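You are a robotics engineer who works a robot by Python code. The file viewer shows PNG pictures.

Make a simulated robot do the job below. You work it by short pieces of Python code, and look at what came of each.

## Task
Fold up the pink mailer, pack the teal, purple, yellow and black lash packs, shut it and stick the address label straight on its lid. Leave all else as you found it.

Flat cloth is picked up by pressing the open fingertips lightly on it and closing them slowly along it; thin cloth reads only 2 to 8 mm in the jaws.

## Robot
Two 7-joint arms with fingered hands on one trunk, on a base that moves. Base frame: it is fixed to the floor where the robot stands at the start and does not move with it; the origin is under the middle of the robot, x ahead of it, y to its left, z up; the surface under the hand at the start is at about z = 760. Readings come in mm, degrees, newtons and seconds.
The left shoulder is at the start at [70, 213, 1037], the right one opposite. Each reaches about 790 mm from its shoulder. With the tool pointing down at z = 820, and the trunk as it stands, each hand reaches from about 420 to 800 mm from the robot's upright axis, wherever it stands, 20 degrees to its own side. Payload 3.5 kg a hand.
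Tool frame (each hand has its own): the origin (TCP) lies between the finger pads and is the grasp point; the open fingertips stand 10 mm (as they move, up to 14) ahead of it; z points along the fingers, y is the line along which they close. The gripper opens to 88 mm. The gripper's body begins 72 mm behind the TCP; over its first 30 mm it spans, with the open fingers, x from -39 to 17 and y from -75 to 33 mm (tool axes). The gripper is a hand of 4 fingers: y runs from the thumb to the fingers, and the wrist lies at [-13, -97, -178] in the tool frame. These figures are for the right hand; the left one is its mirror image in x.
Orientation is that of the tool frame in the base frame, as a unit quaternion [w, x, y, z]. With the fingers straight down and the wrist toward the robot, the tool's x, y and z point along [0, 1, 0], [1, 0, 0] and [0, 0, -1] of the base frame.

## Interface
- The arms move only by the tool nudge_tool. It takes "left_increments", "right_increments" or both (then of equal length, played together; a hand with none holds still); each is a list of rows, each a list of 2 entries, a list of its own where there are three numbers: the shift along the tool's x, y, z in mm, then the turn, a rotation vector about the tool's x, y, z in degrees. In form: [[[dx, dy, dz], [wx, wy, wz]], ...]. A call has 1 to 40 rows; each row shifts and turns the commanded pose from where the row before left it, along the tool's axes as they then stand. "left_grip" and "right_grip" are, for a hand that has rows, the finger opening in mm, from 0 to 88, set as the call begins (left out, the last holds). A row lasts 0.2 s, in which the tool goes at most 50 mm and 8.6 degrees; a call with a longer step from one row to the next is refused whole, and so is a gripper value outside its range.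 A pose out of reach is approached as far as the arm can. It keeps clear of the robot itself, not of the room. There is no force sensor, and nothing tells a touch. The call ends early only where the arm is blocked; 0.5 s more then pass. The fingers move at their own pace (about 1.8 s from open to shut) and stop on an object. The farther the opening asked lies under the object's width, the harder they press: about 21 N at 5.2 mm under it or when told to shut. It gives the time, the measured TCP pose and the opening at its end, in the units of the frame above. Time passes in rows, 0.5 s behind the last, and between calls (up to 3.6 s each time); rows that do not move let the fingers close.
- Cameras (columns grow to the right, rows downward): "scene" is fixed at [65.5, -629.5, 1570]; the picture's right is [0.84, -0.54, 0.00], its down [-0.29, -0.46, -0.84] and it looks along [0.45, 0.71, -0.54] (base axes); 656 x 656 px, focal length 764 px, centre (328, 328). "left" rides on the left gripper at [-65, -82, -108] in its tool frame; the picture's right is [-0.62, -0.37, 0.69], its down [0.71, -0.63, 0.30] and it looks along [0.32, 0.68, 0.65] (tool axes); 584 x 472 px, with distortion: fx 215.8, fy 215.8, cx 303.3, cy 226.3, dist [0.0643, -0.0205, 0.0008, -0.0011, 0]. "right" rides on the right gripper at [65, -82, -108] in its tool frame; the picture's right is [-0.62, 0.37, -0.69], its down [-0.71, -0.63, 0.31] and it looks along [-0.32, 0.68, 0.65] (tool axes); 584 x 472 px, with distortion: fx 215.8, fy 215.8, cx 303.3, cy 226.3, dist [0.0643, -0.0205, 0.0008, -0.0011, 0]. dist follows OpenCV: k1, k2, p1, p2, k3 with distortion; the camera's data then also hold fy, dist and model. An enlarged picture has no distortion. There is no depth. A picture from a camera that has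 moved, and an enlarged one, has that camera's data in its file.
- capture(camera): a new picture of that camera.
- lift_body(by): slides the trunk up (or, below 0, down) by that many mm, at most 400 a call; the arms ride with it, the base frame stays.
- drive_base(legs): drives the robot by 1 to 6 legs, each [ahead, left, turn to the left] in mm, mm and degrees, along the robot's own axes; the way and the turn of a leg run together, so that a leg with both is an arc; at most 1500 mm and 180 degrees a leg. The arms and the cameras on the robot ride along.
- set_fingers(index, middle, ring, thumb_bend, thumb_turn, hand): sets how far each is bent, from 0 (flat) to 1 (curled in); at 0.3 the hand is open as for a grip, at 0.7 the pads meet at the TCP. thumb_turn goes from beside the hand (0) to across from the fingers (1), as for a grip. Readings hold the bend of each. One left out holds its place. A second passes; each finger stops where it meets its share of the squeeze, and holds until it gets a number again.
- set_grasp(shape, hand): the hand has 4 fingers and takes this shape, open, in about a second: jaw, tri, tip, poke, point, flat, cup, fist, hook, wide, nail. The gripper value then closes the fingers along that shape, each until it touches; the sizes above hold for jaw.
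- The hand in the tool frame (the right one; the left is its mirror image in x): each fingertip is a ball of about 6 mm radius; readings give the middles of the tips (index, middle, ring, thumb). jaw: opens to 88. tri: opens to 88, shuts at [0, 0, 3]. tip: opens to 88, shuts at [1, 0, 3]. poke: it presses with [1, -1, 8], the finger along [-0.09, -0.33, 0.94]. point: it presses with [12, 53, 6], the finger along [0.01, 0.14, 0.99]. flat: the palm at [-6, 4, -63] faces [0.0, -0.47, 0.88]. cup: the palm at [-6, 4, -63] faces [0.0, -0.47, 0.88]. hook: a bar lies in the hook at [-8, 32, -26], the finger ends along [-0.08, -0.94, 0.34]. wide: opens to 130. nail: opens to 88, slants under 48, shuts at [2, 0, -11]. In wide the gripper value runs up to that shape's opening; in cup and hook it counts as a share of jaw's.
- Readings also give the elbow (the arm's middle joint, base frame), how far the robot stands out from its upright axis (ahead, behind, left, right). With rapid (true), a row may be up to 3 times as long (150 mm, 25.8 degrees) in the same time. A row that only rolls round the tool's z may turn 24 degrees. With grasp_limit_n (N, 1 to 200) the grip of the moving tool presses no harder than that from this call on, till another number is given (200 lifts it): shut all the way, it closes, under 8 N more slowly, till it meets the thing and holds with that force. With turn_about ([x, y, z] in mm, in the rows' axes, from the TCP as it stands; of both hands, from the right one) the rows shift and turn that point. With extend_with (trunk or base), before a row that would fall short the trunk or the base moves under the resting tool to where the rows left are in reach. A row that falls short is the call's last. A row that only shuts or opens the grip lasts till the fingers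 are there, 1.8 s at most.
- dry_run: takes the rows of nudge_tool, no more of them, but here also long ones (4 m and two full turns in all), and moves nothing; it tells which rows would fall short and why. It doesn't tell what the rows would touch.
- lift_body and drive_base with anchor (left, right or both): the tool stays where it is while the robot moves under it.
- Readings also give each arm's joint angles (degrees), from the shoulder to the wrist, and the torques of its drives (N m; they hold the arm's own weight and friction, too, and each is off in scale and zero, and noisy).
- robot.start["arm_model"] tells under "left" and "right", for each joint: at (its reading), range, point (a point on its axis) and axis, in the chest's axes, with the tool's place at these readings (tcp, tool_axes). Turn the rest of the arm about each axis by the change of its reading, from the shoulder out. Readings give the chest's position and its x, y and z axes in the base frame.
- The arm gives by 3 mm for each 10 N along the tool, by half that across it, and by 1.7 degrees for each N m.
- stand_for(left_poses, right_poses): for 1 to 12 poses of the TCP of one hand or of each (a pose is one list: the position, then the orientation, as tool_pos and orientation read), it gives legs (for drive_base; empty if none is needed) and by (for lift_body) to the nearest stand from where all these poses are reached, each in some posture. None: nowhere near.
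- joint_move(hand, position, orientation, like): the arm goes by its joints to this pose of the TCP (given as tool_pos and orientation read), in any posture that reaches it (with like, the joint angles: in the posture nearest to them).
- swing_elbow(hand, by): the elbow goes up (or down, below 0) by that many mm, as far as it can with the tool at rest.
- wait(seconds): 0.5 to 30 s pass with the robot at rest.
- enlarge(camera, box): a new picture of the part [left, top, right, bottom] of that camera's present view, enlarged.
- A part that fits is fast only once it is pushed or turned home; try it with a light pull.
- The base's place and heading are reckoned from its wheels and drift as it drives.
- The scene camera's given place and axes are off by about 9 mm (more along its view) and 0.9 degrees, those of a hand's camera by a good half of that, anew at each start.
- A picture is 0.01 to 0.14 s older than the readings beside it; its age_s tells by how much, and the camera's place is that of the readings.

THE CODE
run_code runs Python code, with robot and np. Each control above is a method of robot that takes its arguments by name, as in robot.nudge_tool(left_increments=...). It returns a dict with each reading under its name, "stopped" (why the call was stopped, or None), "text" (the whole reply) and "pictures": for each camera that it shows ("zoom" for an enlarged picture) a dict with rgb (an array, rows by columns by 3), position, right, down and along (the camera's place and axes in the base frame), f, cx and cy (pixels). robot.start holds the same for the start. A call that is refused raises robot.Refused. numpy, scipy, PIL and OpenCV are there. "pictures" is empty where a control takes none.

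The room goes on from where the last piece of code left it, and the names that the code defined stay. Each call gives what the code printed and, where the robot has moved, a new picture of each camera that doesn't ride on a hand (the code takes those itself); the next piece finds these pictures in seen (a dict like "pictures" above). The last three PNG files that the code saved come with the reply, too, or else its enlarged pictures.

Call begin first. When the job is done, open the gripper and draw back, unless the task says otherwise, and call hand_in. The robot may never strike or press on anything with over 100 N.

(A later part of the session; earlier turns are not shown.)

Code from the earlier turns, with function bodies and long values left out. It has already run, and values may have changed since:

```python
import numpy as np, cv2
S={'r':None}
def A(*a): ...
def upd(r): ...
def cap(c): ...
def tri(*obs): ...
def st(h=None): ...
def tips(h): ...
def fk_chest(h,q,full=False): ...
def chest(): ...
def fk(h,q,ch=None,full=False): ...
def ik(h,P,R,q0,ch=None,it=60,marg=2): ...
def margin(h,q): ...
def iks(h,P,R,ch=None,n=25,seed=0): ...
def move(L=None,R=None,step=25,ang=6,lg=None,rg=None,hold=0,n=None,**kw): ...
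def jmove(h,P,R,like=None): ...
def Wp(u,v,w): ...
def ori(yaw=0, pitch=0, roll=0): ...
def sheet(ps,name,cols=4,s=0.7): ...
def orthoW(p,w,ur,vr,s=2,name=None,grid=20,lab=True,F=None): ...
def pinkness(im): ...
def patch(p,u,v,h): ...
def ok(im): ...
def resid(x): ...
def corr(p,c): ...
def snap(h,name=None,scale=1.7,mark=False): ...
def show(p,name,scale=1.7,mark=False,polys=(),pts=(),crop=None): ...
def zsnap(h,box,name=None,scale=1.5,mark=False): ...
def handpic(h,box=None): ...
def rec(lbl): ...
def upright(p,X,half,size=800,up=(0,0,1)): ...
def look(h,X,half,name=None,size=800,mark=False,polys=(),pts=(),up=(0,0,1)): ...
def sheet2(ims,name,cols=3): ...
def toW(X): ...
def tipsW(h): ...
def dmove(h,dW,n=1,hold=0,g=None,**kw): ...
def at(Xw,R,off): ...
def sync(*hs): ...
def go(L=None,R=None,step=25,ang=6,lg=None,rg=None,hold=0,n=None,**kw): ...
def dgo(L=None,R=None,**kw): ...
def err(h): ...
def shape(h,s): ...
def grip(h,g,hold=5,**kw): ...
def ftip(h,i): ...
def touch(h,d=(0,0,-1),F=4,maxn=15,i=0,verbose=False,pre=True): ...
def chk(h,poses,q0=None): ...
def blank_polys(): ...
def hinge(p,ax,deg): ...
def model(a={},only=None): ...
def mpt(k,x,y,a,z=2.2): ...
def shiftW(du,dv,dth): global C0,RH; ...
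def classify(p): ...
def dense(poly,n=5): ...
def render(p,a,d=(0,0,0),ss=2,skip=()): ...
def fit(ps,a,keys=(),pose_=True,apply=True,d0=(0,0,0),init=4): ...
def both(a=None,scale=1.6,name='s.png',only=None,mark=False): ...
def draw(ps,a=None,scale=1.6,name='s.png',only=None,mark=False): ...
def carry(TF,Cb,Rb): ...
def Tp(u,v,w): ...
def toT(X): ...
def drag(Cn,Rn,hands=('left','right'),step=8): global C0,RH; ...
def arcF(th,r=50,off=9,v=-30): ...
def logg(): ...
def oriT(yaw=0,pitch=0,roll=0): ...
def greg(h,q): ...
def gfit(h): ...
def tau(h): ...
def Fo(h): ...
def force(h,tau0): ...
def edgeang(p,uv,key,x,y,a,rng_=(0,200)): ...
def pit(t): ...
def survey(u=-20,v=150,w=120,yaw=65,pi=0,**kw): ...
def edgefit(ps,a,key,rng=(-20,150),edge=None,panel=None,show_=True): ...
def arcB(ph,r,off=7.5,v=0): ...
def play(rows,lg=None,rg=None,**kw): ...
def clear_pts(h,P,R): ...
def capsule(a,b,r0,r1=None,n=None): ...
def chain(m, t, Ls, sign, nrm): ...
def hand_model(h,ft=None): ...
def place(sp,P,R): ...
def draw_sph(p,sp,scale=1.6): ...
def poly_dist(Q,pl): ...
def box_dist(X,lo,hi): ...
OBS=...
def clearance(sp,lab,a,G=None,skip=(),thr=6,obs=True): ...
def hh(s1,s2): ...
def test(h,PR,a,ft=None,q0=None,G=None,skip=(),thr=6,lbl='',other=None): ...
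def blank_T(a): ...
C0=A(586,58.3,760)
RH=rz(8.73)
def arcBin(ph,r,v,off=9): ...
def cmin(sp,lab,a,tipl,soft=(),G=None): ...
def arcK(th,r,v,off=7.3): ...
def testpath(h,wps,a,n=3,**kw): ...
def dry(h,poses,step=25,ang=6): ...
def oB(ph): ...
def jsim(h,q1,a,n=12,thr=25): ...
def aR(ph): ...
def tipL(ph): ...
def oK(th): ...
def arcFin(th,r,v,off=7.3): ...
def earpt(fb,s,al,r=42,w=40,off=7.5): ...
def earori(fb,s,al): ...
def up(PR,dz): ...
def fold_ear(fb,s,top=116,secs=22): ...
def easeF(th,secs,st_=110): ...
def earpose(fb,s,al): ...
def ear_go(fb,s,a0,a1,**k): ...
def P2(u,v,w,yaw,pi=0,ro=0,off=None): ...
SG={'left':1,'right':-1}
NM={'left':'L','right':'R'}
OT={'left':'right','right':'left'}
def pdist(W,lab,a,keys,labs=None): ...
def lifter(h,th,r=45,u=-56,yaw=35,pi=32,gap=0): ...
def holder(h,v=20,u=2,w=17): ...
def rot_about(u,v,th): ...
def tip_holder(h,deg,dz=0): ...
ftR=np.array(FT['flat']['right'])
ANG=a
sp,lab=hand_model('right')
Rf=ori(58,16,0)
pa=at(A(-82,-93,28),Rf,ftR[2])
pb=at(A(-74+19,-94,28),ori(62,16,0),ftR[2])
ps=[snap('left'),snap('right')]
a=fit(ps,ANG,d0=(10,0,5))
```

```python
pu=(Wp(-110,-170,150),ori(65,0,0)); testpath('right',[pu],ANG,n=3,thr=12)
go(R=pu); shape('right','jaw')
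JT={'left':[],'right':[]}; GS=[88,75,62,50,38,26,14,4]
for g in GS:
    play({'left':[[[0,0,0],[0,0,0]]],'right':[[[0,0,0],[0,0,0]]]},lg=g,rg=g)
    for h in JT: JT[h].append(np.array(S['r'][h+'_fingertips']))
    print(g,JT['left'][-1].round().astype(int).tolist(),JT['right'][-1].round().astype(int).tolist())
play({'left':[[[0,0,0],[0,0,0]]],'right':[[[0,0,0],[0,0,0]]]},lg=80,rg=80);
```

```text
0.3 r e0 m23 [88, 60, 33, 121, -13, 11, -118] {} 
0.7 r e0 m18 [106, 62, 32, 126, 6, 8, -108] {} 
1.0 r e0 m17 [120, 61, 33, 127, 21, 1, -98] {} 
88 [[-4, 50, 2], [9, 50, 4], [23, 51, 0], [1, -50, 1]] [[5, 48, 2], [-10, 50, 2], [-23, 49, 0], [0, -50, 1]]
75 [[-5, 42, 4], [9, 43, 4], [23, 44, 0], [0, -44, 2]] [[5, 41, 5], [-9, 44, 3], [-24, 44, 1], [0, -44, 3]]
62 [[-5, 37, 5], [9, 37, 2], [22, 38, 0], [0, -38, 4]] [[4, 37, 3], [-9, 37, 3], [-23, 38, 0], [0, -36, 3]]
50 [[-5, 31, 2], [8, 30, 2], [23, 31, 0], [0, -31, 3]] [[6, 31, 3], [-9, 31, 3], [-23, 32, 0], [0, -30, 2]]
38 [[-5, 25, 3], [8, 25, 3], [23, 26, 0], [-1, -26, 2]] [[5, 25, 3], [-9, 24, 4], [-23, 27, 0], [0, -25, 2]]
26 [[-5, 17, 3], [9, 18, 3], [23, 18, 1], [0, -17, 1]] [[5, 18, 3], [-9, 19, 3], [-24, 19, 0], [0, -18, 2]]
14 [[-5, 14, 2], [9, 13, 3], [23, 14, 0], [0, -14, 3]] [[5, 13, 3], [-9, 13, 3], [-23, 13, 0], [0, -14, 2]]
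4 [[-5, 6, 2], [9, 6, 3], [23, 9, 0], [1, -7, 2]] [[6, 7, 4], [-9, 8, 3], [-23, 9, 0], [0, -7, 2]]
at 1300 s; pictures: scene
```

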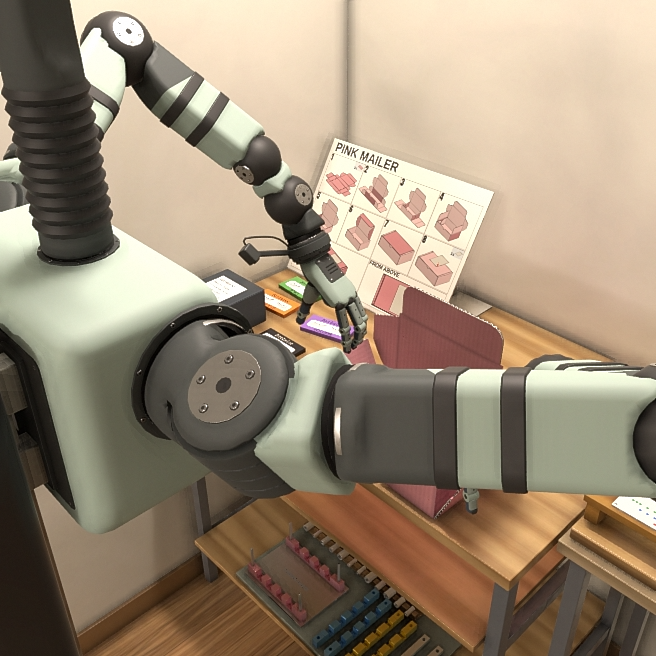

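```python
code='''
def jawft(h,g):
    s=1 if h=='right' else -1; y=g/2+6
    return np.array([[5*s,y,3],[-9*s,y,3],[-23*s,y+1,0],[0,-y,2.5]],float)
def rollF(beta,r,side=90,n=7):
    a=np.radians(side-90); b=np.radians(beta)
    d=lambda t:A(np.sin(t),np.cos(t))
    return A(0,1.2)+63*d(a)+6.5*d(a+b/2)+r*d(a+b)+n*A(-np.cos(a+b),np.sin(a+b))
def rollpose(h,beta,side=90,gap=0,u=-10,ts=-8.5):
    s=SG[h]; r=np.interp(beta,[0,100,180],[50,50,42]); F=rollF(beta,r,side,7+gap)
    wT=np.interp(beta,[60,90,135,180],[42,40,33,24]); T=A(ts,wT)
    if beta<60:
        F6=rollF(60,50); d=F6-A(ts,42); T=F-d
    d=F-T; g=np.linalg.norm(d)-12; pi=np.degrees(np.arctan2(d[1],d[0])); M=(F+T)/2
    R=ori(-s*90,pi,0)
    return at(A(u,s*(108-M[0]),M[1]),R,(0,0,3)),float(g),pi
def rollang(a,h,beta,side=90): n=NM[h]; return {**a,'side'+n:side,'spine'+n:beta/2,'inner'+n:beta/2}
'''
open('/workdir/lib20.py','w').write(code); exec(code)
Hh=(Wp(-8,-32,17),ori(90,-2.5,0))
q,HWs=test('right',Hh,ANG,ft=jawft('right',80),thr=10)
q=None
for be,sd,gap in [(0,68,10),(0,68,0),(0,90,0),(30,90,0),(60,90,0),(75,90,0),(90,90,0),(110,90,0),(135,90,0),(150,90,0),(165,90,0),(180,90,0)]:
    PR,g,pi=rollpose('left',be,sd,gap); q,_=test('left',PR,rollang(ANG,'left',be,sd),ft=jawft('left',g),q0=q,lbl='b%d s%d g%.0f p%.0f'%(be,sd,g,pi),thr=6,other=HWs)
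```

```text
r e0 m39 [88, 16, 42, 74, 9, -22, -106] {'t1/base': 4, 't0/base': 4, 't1/table': 6, 't0/table': 6, 't2/base': 7, 't3/base': 7, 'f3/feR': 7, 't3/feR': 7, 't2/table': 9, 't3/table': 10} 
b0 s68 g66 p49 l e0 m24 [51, 31, 85, 29, -32, -91, -100] {} hh 146
b0 s68 g66 p49 l e0 m27 [52, 32, 83, 33, -34, -88, -97] {'t1/innerL': -3, 'f1/innerL': -3, 't0/innerL': 0, 't2/innerL': 0, 'f0/innerL': 3, 'f2/innerL': 3} hh 139
b0 s90 g66 p49 l e0 m40 [56, 33, 73, 43, -43, -75, -91] {'t1/innerL': 0, 't0/innerL': 0, 't2/innerL': 2, 'f1/innerL': 2} hh 106
b30 s90 g66 p49 l e0 m40 [57, 31, 69, 45, -44, -70, -91] {'t1/innerL': 0, 't0/innerL': 0, 't2/innerL': 3} hh 82
b60 s90 g66 p49 l e0 m40 [55, 27, 70, 42, -43, -70, -93] {'t1/innerL': 0, 't0/innerL': 0, 't3/sideL': 1, 't2/innerL': 3, 't3/feL': 5} hh 54
b75 s90 g64 p39 l e0 m39 [67, 28, 49, 52, -45, -55, -91] {'t1/innerL': 0, 't0/innerL': 0, 't3/sideL': 1, 't2/innerL': 3, 't3/feL': 5} hh 41
b90 s90 g61 p30 l e0 m43 [78, 25, 35, 61, -41, -44, -92] {'t1/innerL': 0, 't0/innerL': 0, 't3/sideL': 1, 't2/innerL': 3, 't3/feL': 5} hh 30
b110 s90 g54 p19 l e0 m44 [87, 21, 26, 68, -34, -36, -93] {'t1/innerL': 0, 't0/innerL': 0, 't3/sideL': 1, 't2/innerL': 3, 't3/feL': 5} hh 20
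b135 s90 g41 p6 l e0 m37 [93, 14, 20, 73, -25, -29, -92] {'t1/innerL': 0, 't0/innerL': 0, 't3/sideL': 1, 't2/innerL': 3, 't3/feL': 5} hh 19
b150 s90 g31 p1 l e0 m34 [95, 11, 18, 74, -21, -27, -91] {'t1/innerL': 0, 't0/innerL': 0, 't3/sideL': 1, 't2/innerL': 2, 't3/feL': 5} hh 22
b165 s90 g21 p-4 l e0 m32 [97, 9, 16, 75, -18, -26, -91] {'t3/sideL': 0, 't1/innerL': 0, 't0/innerL': 0, 't2/innerL': 2, 't3/feL': 5} hh 25
b180 s90 g10 p-5 l e0 m31 [97, 8, 16, 75, -17, -26, -91] {'t3/sideL': 0, 't1/innerL': 0, 't0/innerL': 0, 't2/innerL': 1, 't0/feL': 2, 't1/feL': 3, 't2/beL': 3, 't1/beL': 4, 't3/feL': 5} hh 34
at 1300 s; pictures: none, as the robot has not moved
```

```python
upd(robot.lift_body(by=-60,anchor='both')); sync(); st()
PR0,g0,_=rollpose('left',0,68,14)
lw=[(Wp(-30,230,175),ori(-80,20,0)),(PR0[0]+RH@A(0,25,20),PR0[1]),PR0]
testpath('left',lw,ANG,n=2,ft=jawft('left',g0),thr=10)
rw=[(Wp(-40,-130,190),ori(80,-2,0)),up(Hh,160),Hh]
testpath('right',rw,ANG,n=3,thr=10)
```

```text
left P [553.4 168.6 954.3] y [0.35, -0.93, -0.14] z [-0.05, 0.13, -0.99] g 79.8 jaw j [137, 29, 31, 111, 14, -27, -84] el [334, 356, 1321]
right P [ 548.1 -142.   911.6] y [0.28, 0.96, -0.0] z [-0.0, -0.0, -1.0] g 79.8 jaw j [132, 65, 38, 131, 33, -6, -91] el [410, -460, 1222]
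0.5 l e0 m37 [133, 44, 25, 107, 5, -33, -97] {} 
1.0 l e0 m46 [124, 55, 25, 96, -5, -46, -103] {} 
1.5 l e0 m55 [97, 55, 42, 79, -24, -60, -100] {} 
2.0 l e0 m32 [62, 46, 78, 51, -35, -83, -92] {} 
2.5 l e0 m33 [61, 44, 77, 51, -36, -82, -92] {} 
3.0 l e0 m35 [61, 43, 76, 50, -36, -80, -93] {} 
0.3 r e0 m20 [130, 58, 41, 124, 31, -12, -92] {} 
0.7 r e0 m27 [128, 51, 43, 117, 29, -19, -93] {} 
1.0 r e0 m34 [127, 45, 45, 110, 29, -26, -95] {} 
1.3 r e0 m38 [123, 39, 47, 106, 27, -27, -95] {} 
1.7 r e0 m44 [120, 32, 49, 100, 25, -29, -95] {} 
2.0 r e0 m49 [117, 26, 51, 94, 24, -31, -95] {} 
2.3 r e0 m47 [111, 24, 49, 92, 21, -27, -98] {} 
2.7 r e0 m46 [104, 23, 47, 89, 18, -24, -101] {} 
3.0 r e0 m43 [96, 20, 45, 83, 14, -22, -104] {'t0/base': 2, 't1/base': 3, 't1/table': 5, 't0/table': 5, 'f3/feR': 6, 't3/feR': 6, 't2/base': 7, 't3/base': 9, 't2/table': 9}
at 1302 s; pictures: scene
```

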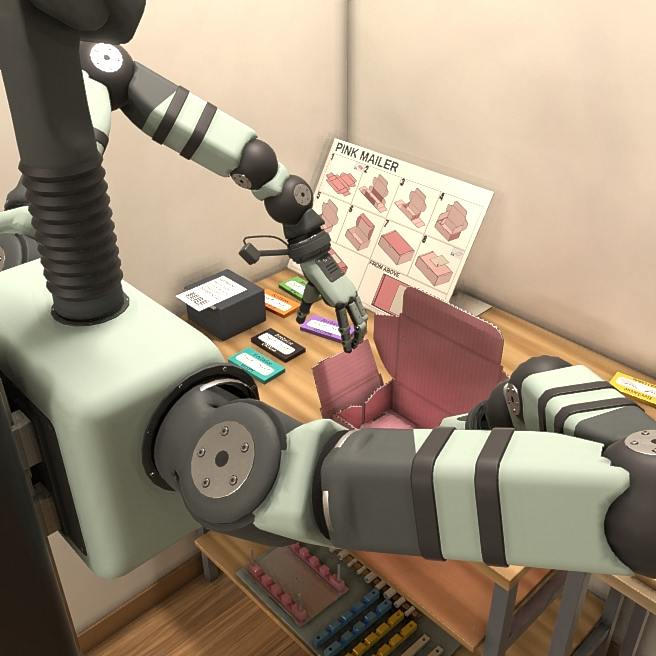

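```python
Hh=(Wp(-8,-29,17),ori(90,-2.5,0))
go(L=lw[:2],R=[rw[0],up(Hh,160)],lg=g0)
go(L=lw[2],R=up(Hh,15)); go(R=Hh,step=8,hold=1)
touch('right',F=15,i=1); print(tipsW('right'))
ps=both(ANG); st()
```

```text
touch right tip [ 1.1 18.4  9. ] F [  0.1   2.8 -17. ] err [0.3 1.9 5.9]
[[-12.7  19.2   7.2]
 [  1.1  18.4   9. ]
 [ 15.5  18.9  11.8]
 [ -8.  -73.8  12.1]]
left P [591.2 240.9 839.6] y [0.11, -0.65, 0.75] z [0.12, -0.74, -0.66] g 69.0 jaw j [62, 44, 75, 54, -35, -78, -94] el [323, 412, 1032]
right P [626.7  16.5 772.4] y [-0.16, 0.99, -0.02] z [0.01, -0.02, -1.0] g 79.7 jaw j [96, 21, 45, 84, 12, -21, -104] el [536, -256, 1154]
at 1313 s; pictures: scene, s.png
```

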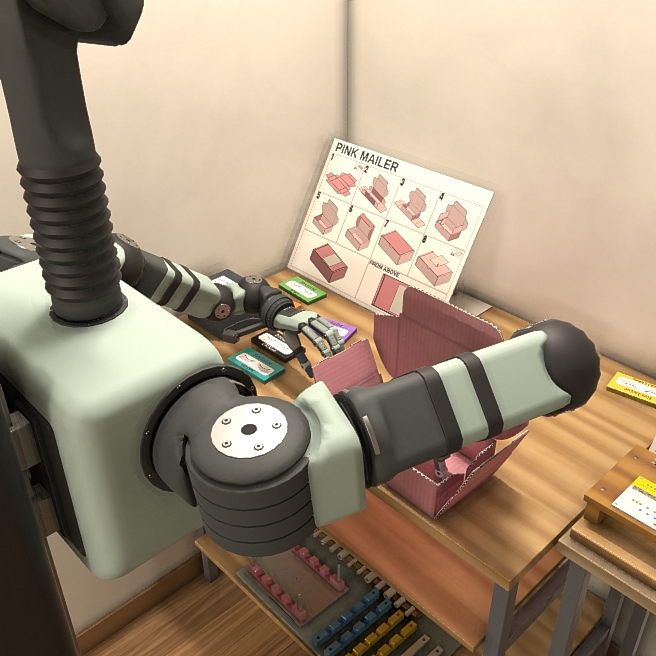

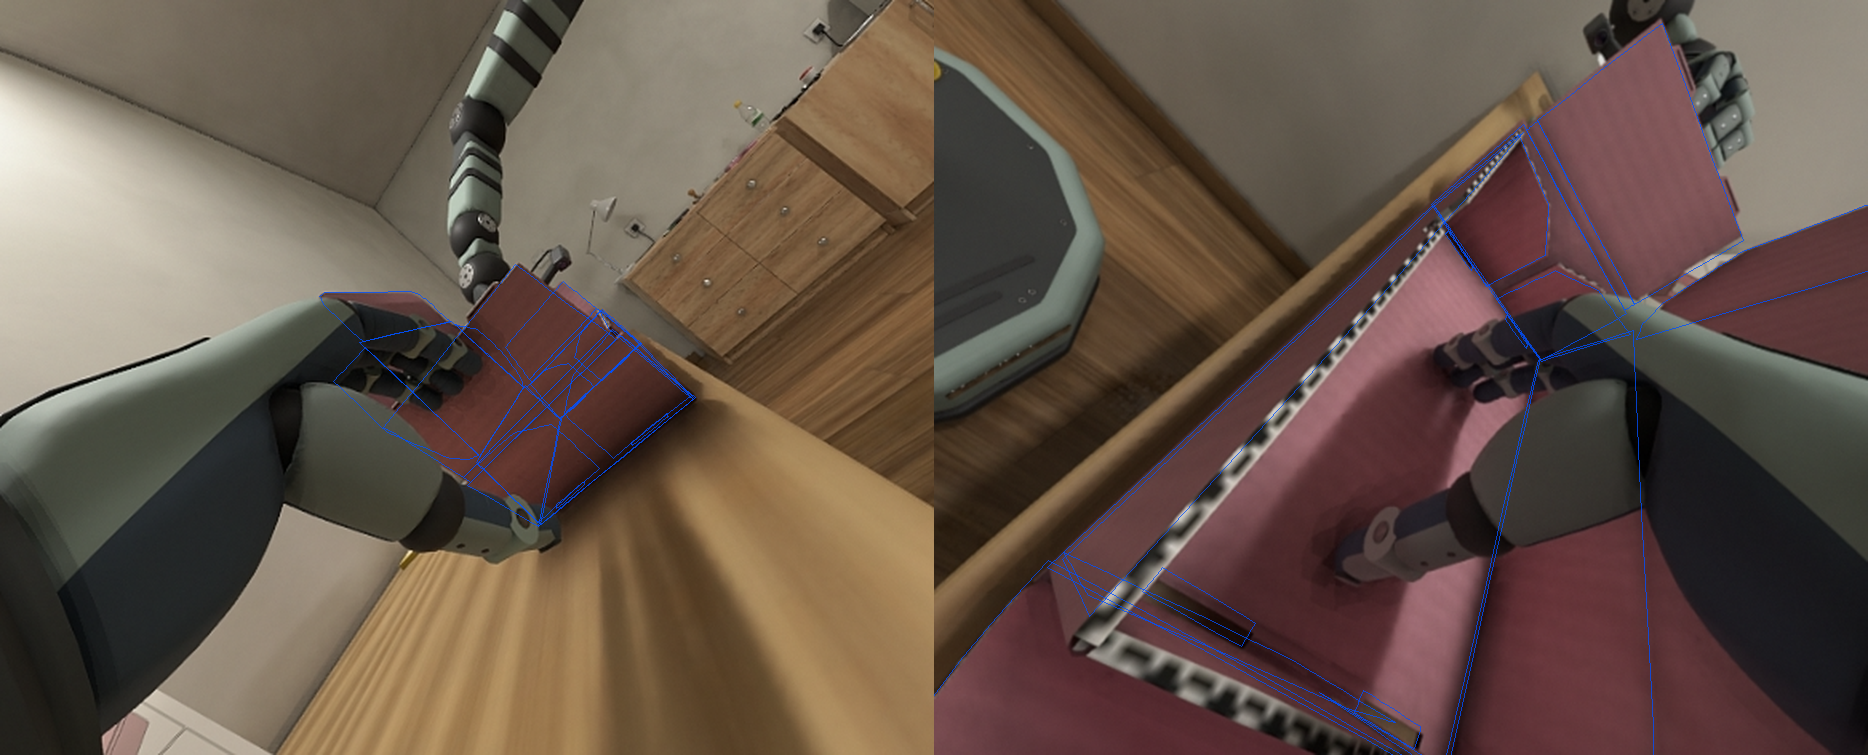

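```python
tip_holder('right',1.4,1)
ANG=fit(ps,ANG)
path=[rollpose('left',0,sd,gap)[0] for sd,gap in ((68,0),(79,0),(90,0))]
go(L=path,step=6,hold=1); print(tipsW('left')[1],Fo('left'),Fo('right'))
for be in (15,30,45,60):
    go(L=rollpose('left',be)[0],step=5,hold=1); print(be,tipsW('left')[[1,3]].round().tolist(),Fo('left'),Fo('right'))
ps=both(rollang(ANG,'left',60))
```

```text
holder [  0.2   3.7 -16.1] [ 7.5  8.7 12.1 10.2] (array([0.4, 2.1, 7.2]), array([ 1.5, -0.6,  0.1]))
fit 10223 -> 9377 d [-0.1 -1.6  0.3] {}
C0 [630.2  43.  760. ] heading 9.3
[  2.7 115.4 124. ] [-0.1 -1.3 -0.1] [  0.8   3.5 -17.1]
15 [[0.0, 100.0, 123.0], [-10.0, 152.0, 63.0]] [-0.2 -2.7 -0.5] [  1.8   3.3 -18.1]
30 [[1.0, 88.0, 117.0], [-9.0, 140.0, 57.0]] [-0.3 -2.8 -1. ] [  1.1   2.9 -16.2]
45 [[1.0, 73.0, 110.0], [-11.0, 126.0, 51.0]] [ 0.1 -2.3 -1.4] [  1.1   2.9 -16.9]
60 [[-1.0, 65.0, 103.0], [-10.0, 116.0, 45.0]] [-0.  -2.6 -1.9] [  1.3   2.4 -16.3]
at 1321 s; pictures: scene, s.png
```

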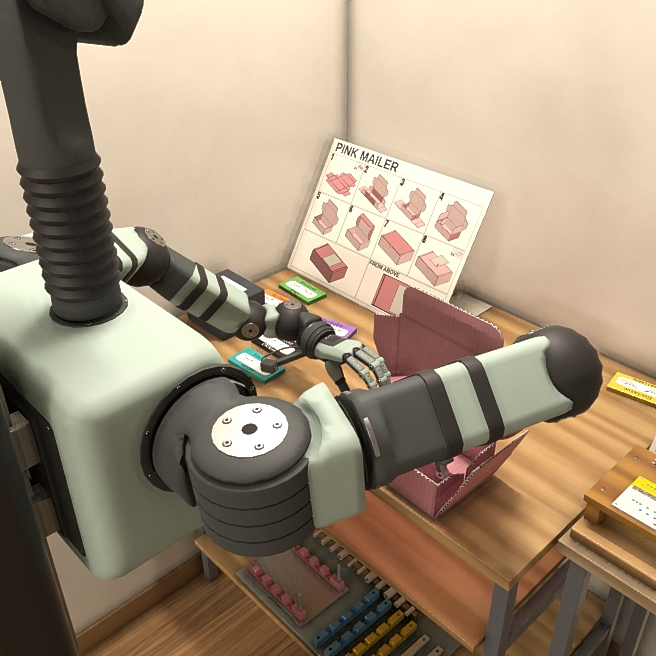

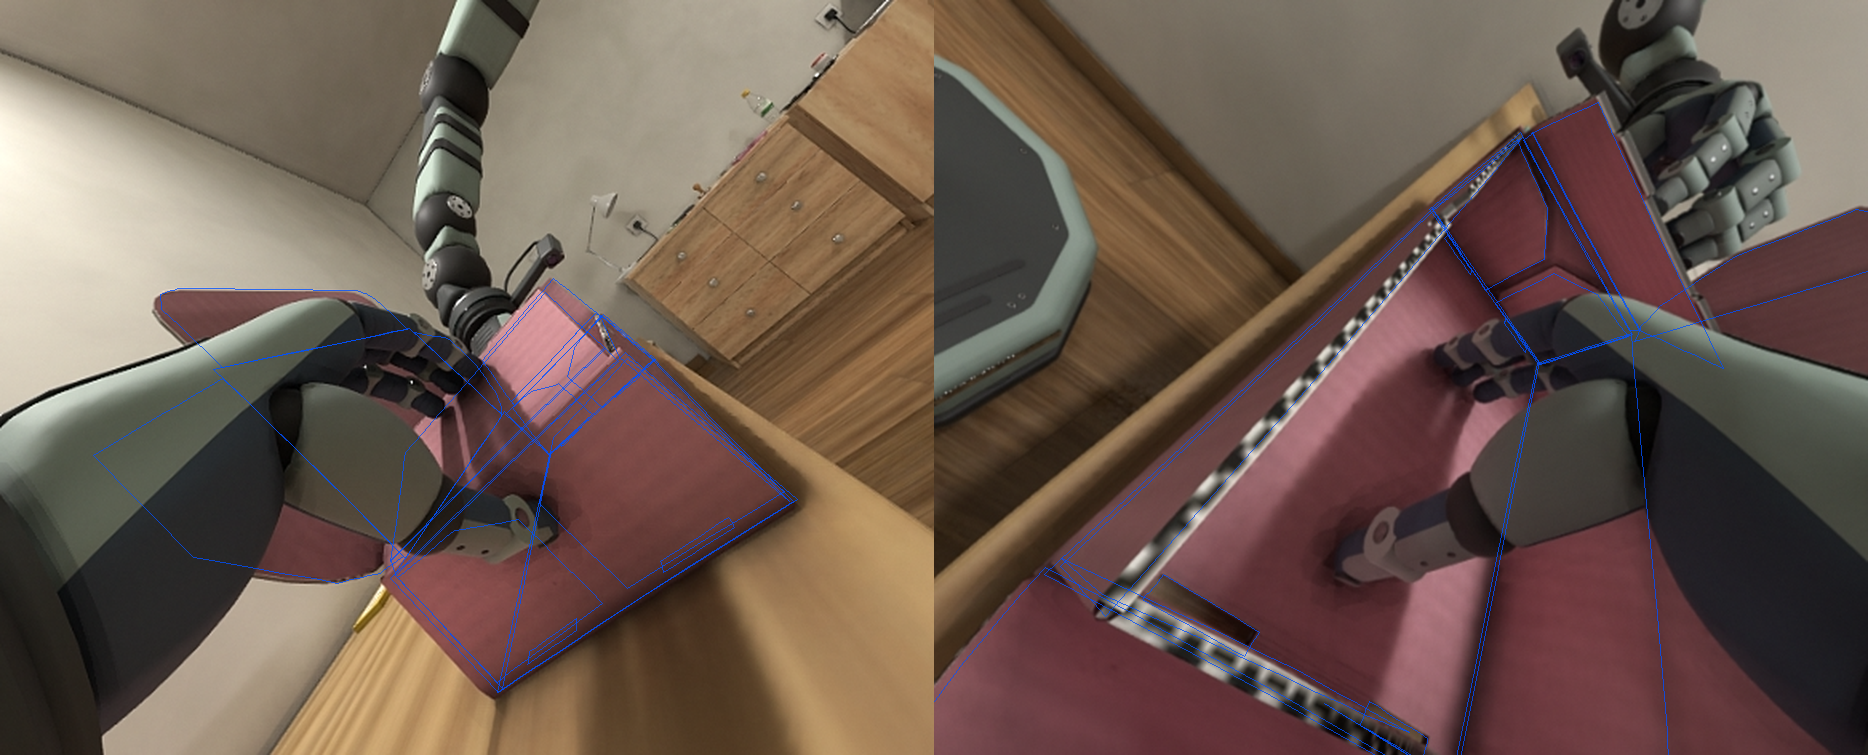

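```python
def rollstep(h,b0,b1,ts=-9.3,**kw):
    k=h[0].upper(); gk=h[0]+'g'
    if b1-b0>12: go(**{k:rollpose(h,(b0+b1)/2-3,ts=ts)[0]},step=5,ang=3)
    PR,g,_=rollpose(h,b1,ts=ts); go(**{k:PR,gk:round(g,1)},step=5,ang=3,hold=1,**kw)
    print(b1,'g %.0f/%.0f'%(g,S['r'][h+'_opening'] if h+'_opening' in S['r'] else -1),tipsW(h)[[1,3]].round().tolist(),Fo(h),Fo(OT[h]))
print([k for k in S['r'] if k.startswith('left')])
b0=60
for b1 in (88,100,110,119):
    rollstep('left',b0,b1,grasp_limit_n=15); b0=b1
ps=both(rollang(ANG,'left',b0))
```

```text
['left_tool_pos', 'left_orientation', 'left_grip_width', 'left_shape', 'left_bend', 'left_fingertips', 'left_joint angles', 'left_joint torques', 'left_elbow', "left joints allow a turn about the tool's z of"]
88 g 62/-1 [[2.0, 54.0, 78.0], [-9.0, 118.0, 41.0]] [-0.4 -1.3 -2.3] [  1.1   1.9 -16.1]
100 g 59/-1 [[-0.0, 53.0, 69.0], [-10.0, 119.0, 39.0]] [ 0.2 -1.1 -3.5] [  0.9   3.  -17.4]
110 g 54/-1 [[0.0, 56.0, 57.0], [-9.0, 117.0, 37.0]] [ 0.4 -1.6 -2.6] [  1.2   2.9 -17.7]
119 g 50/-1 [[1.0, 57.0, 52.0], [-9.0, 119.0, 37.0]] [ 0.5 -0.7 -2.8] [  1.    1.7 -15.5]
at 1326 s; pictures: scene, s.png
```

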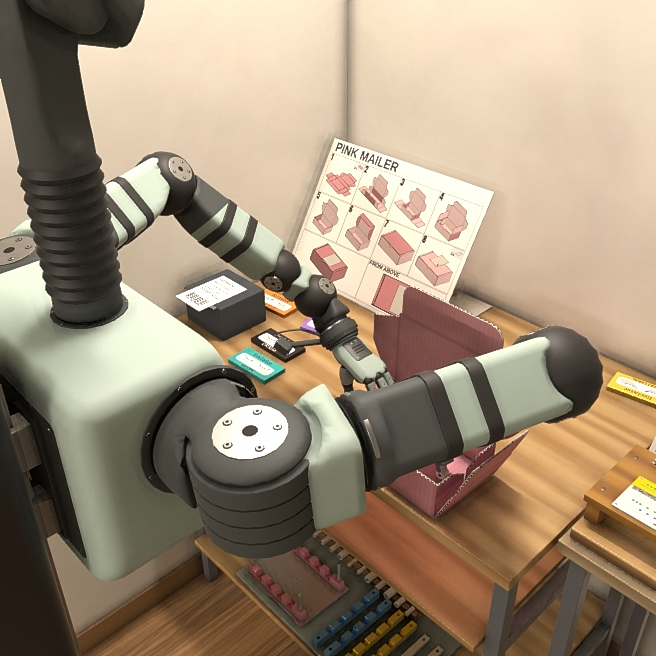

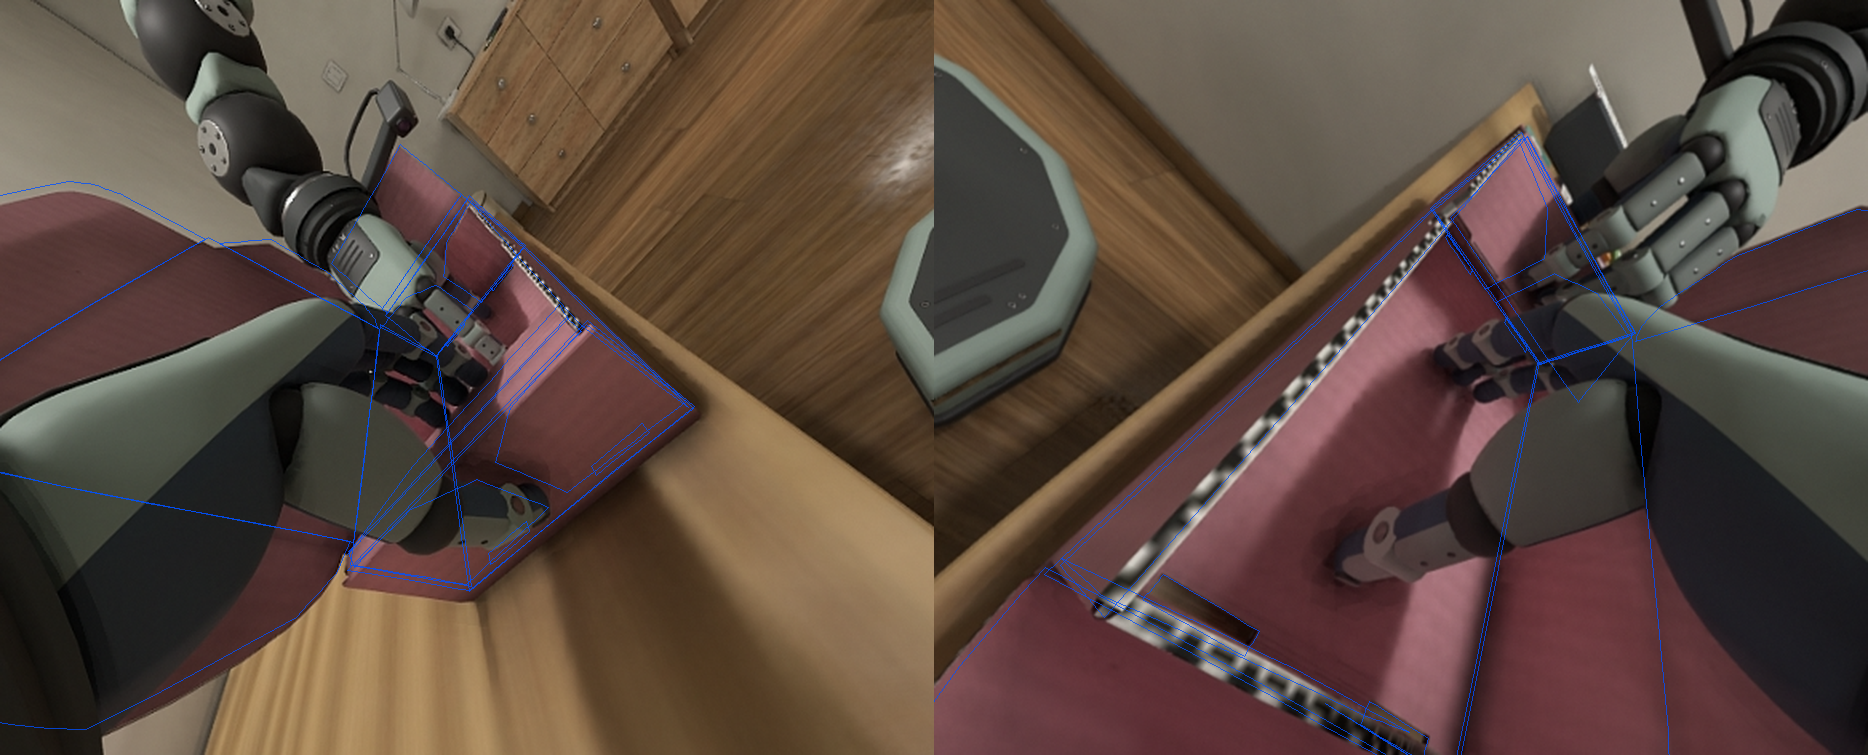

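```python
def rollstep(h,b0,b1,ts=-9.0,**kw):
    k=h[0].upper(); gk=h[0]+'g'
    if b1-b0>12: go(**{k:rollpose(h,(b0+b1)/2-3,ts=ts)[0]},step=5,ang=3)
    PR,g,_=rollpose(h,b1,ts=ts); go(**{k:PR,gk:round(g,1)},step=5,ang=3,hold=1,**kw)
    print(b1,'g %.0f/%.1f'%(g,S['r'][h+'_grip_width']),tipsW(h)[[1,3]].round().tolist(),Fo(h),Fo(OT[h]))
for b1 in (127,135,143,150,157,164):
    rollstep('left',b0,b1); b0=b1
a=rollang(ANG,'left',b0)
q1=look('right',Wp(-15,95,30),75,None,size=800,polys=()); 
p=snap('left'); sheet2([q1['im'],show(p,None,1.6)],'s.png',2)
```

```text
127 g 46/41.2 [[1.0, 63.0, 46.0], [-8.0, 116.0, 36.0]] [ 0.2 -1.4 -1.2] [  0.8   2.5 -17.1]
135 g 41/41.7 [[1.0, 63.0, 40.0], [-8.0, 117.0, 34.0]] [-0.2  0.1 -1.9] [  0.8   1.6 -15.4]
143 g 36/33.4 [[-1.0, 70.0, 34.0], [-10.0, 115.0, 33.0]] [-0.3 -2.6 -0.8] [  1.2   1.7 -16.1]
150 g 32/32.1 [[-1.0, 72.0, 31.0], [-9.0, 118.0, 30.0]] [-0.4 -0.1 -2.8] [  1.1   1.2 -15.4]
157 g 27/24.8 [[-0.0, 82.0, 29.0], [-9.0, 114.0, 31.0]] [-0.1 -3.8 -2.3] [  0.8   2.2 -16.3]
164 g 22/23.9 [[0.0, 83.0, 28.0], [-9.0, 114.0, 31.0]] [ 0.9 -1.1 -4. ] [  0.4   1.5 -15.8]
at 1333 s; pictures: scene, s.png
```

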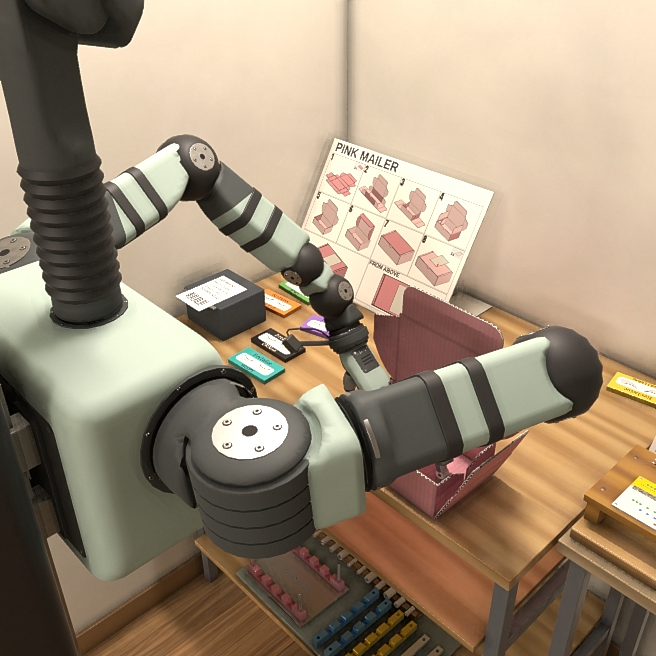

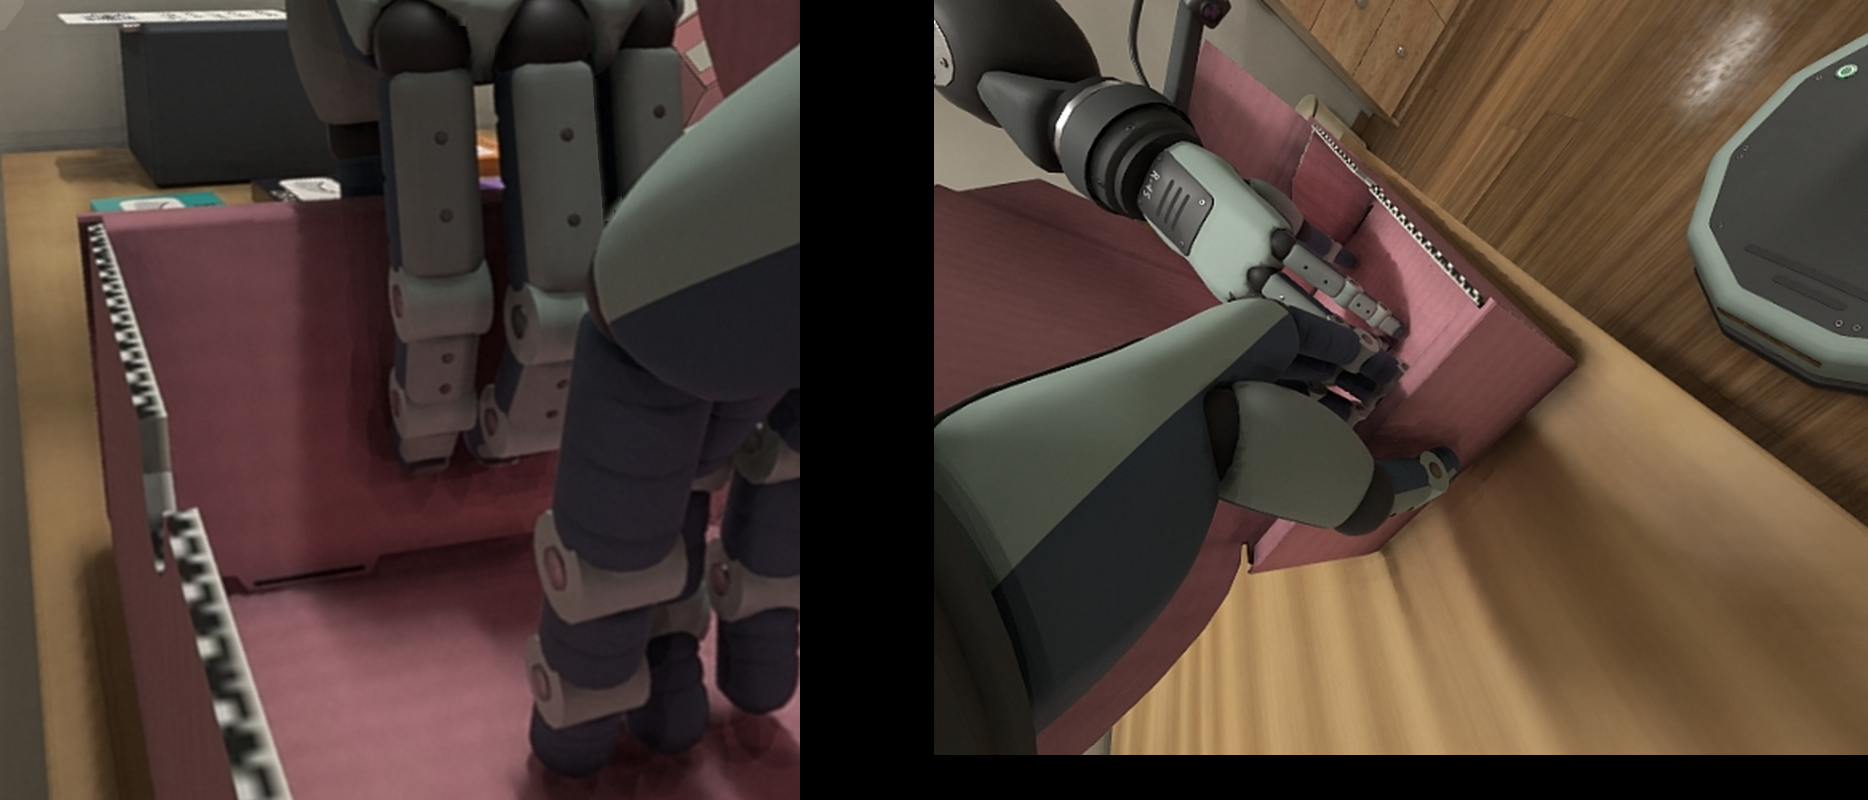

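```python
for b1 in (172,180):
    rollstep('left',b0,b1,ts=-8.0); b0=b1
grip('left',5,hold=4); print(S['r']['left_grip_width'],tipsW('left'),Fo('left'))
q1=look('right',Wp(-25,100,20),55,None,size=800,polys=()); 
p=snap('left'); sheet2([q1['im'],show(p,None,1.6)],'s.png',2)
```

```text
172 g 15/19.4 [[1.0, 86.0, 28.0], [-9.0, 117.0, 31.0]] [ 0.6 -0.1 -7.6] [  0.9   1.6 -16.8]
180 g 10/19.7 [[1.0, 86.0, 27.0], [-9.0, 116.0, 29.0]] [ 0.6  4.4 -7.2] [  0.7   0.2 -14.6]
20.0 [[-14.   85.6  26.4]
 [  0.1  84.6  26.6]
 [ 14.5  86.3  29.7]
 [ -9.4 115.7  29.3]] [ 0.8  4.4 -7.7]
at 1335 s; pictures: scene, s.png
```

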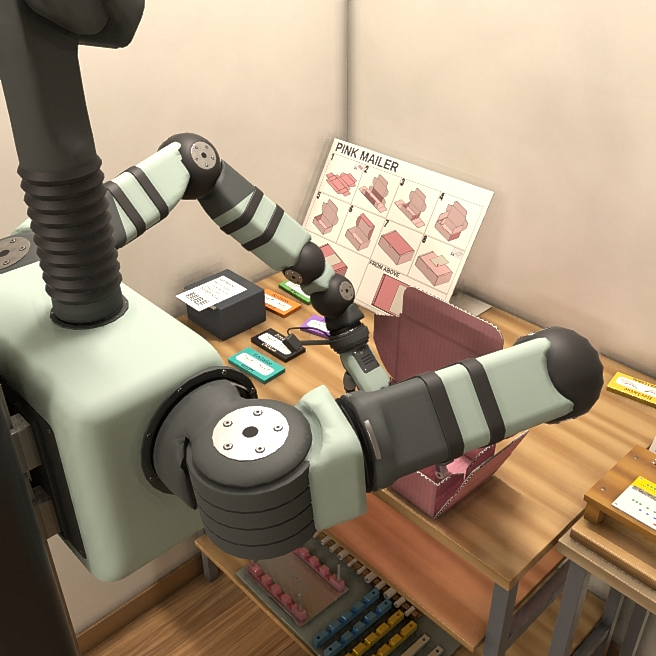

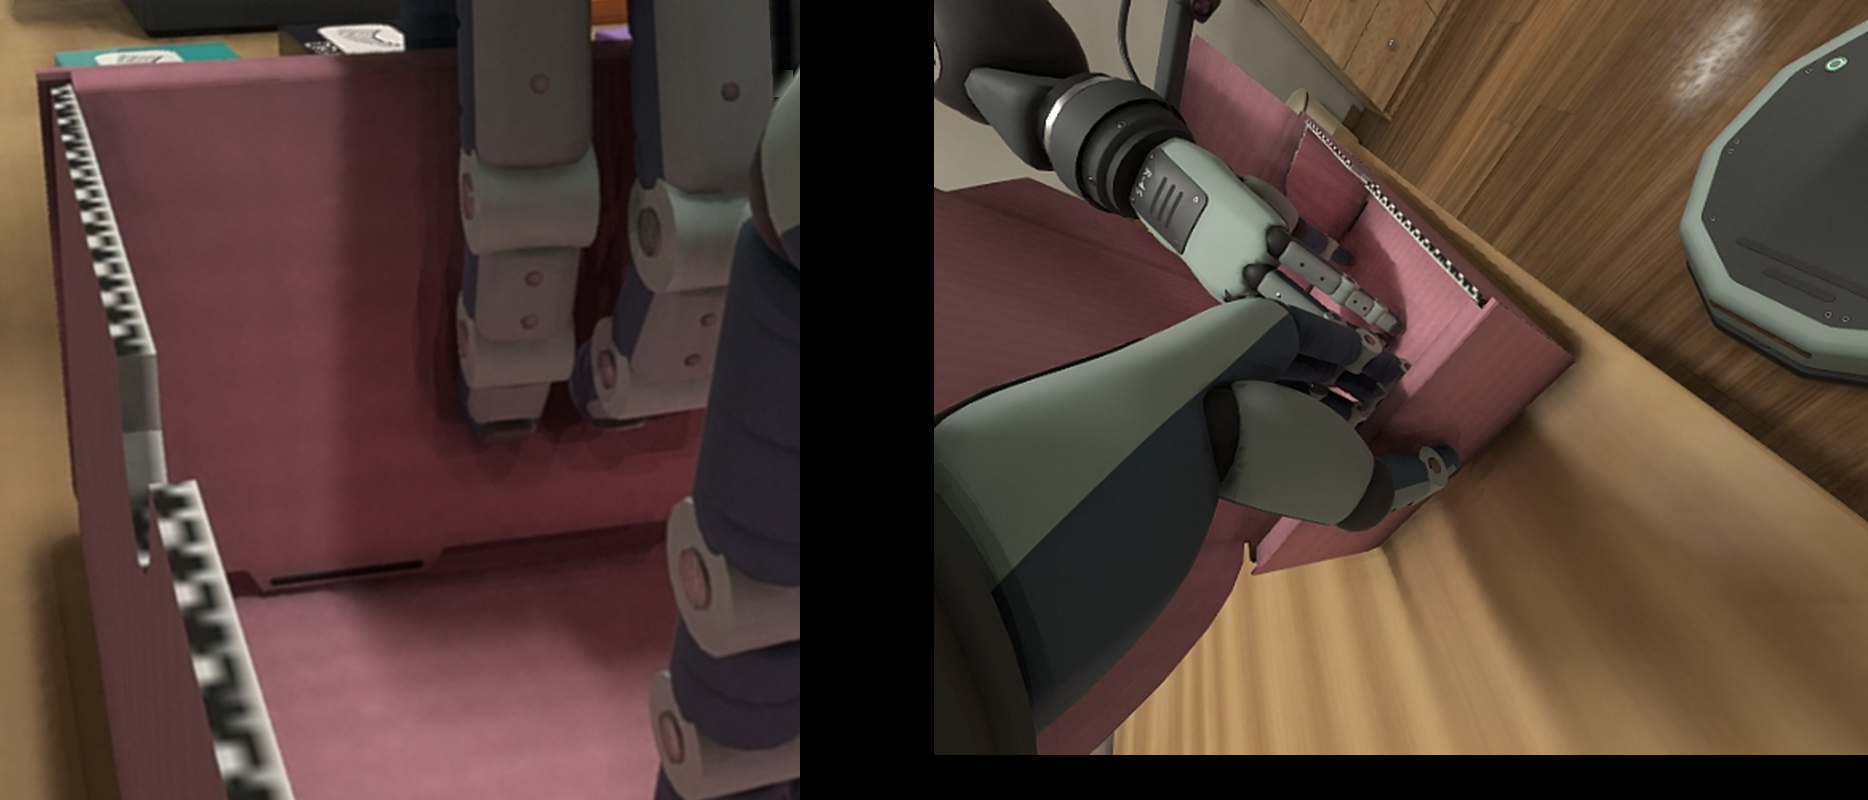

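```python
for k in range(3):
    dgo(L=(0,0,2),hold=1); print(S['r']['left_grip_width'],tipsW('left')[[1,3]].round().tolist(),Fo('left'),Fo('right'))
    if Fo('left')[2]>1: break
grip('left',2,hold=5,grasp_limit_n=25); print(S['r']['left_grip_width'],tipsW('left')[[1,3]].round().tolist(),Fo('left'),Fo('right'))
q1=look('right',Wp(-25,100,20),55,None,size=800,polys=()); 
p=snap('left'); sheet2([q1['im'],show(p,None,1.6)],'s.png',2)
```

```text
19.9 [[0.0, 85.0, 27.0], [-9.0, 116.0, 30.0]] [ 1.6  4.6 -5.3] [  0.3   0.3 -15.3]
20.3 [[0.0, 85.0, 27.0], [-9.0, 116.0, 30.0]] [ 1.2  5.3 -2.5] [  0.3   0.8 -15.8]
19.9 [[0.0, 87.0, 27.0], [-10.0, 118.0, 30.0]] [-0.5  4.5  2. ] [  0.3   0.  -14.4]
15.5 [[-0.0, 93.0, 28.0], [-9.0, 118.0, 30.0]] [2.  0.5 1.7] [ -0.4   0.6 -15.1]
at 1340 s; pictures: scene, s.png
```

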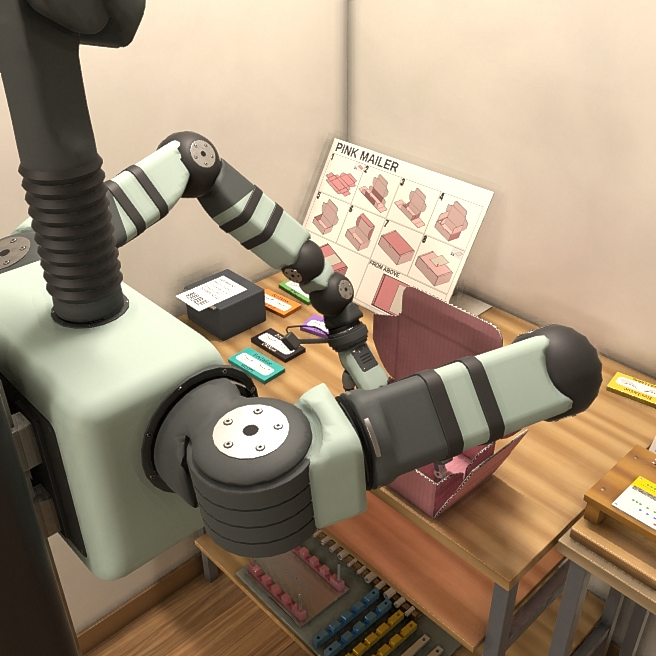

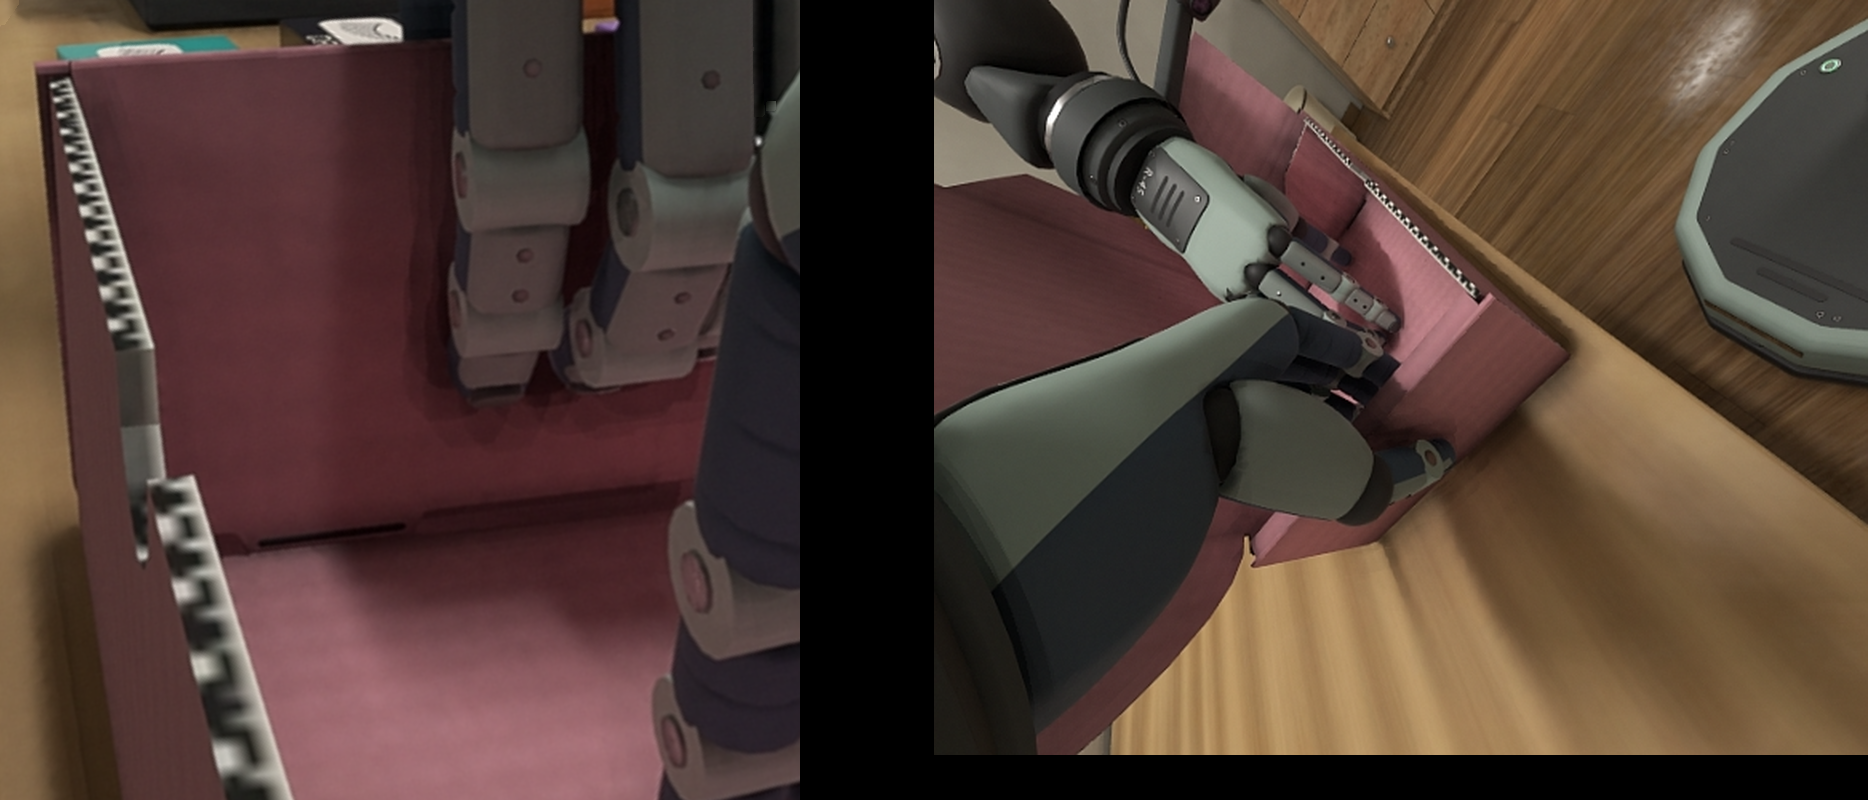

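```python
def rep(h): print(S['r'][h+'_grip_width'],tipsW(h)[[0,1,3]].round().tolist(),Fo(h),Fo(OT[h]))
grip('left',0,hold=5); rep('left')
for k in range(3):
    dgo(L=(0,0.7,1.5),hold=2); rep('left')
    if S['r']['left_grip_width']<10 or Fo('left')[2]>6: break
q1=look('right',Wp(-25,100,20),55,None,size=800,polys=model({},('s1L','s2L'))); 
p=snap('left'); sheet2([q1['im'],show(p,None,1.6)],'s.png',2)
```

```text
7.7 [[-13.0, 100.0, 29.0], [1.0, 99.0, 29.0], [-10.0, 117.0, 30.0]] [ 0.7 -2.9  1.9] [ -0.4   1.3 -14.8]
7.6 [[-13.0, 100.0, 29.0], [1.0, 99.0, 29.0], [-10.0, 117.0, 31.0]] [ 0.2 -1.9  4.2] [ -0.3   1.  -14.6]
at 1343 s; pictures: scene, s.png
```

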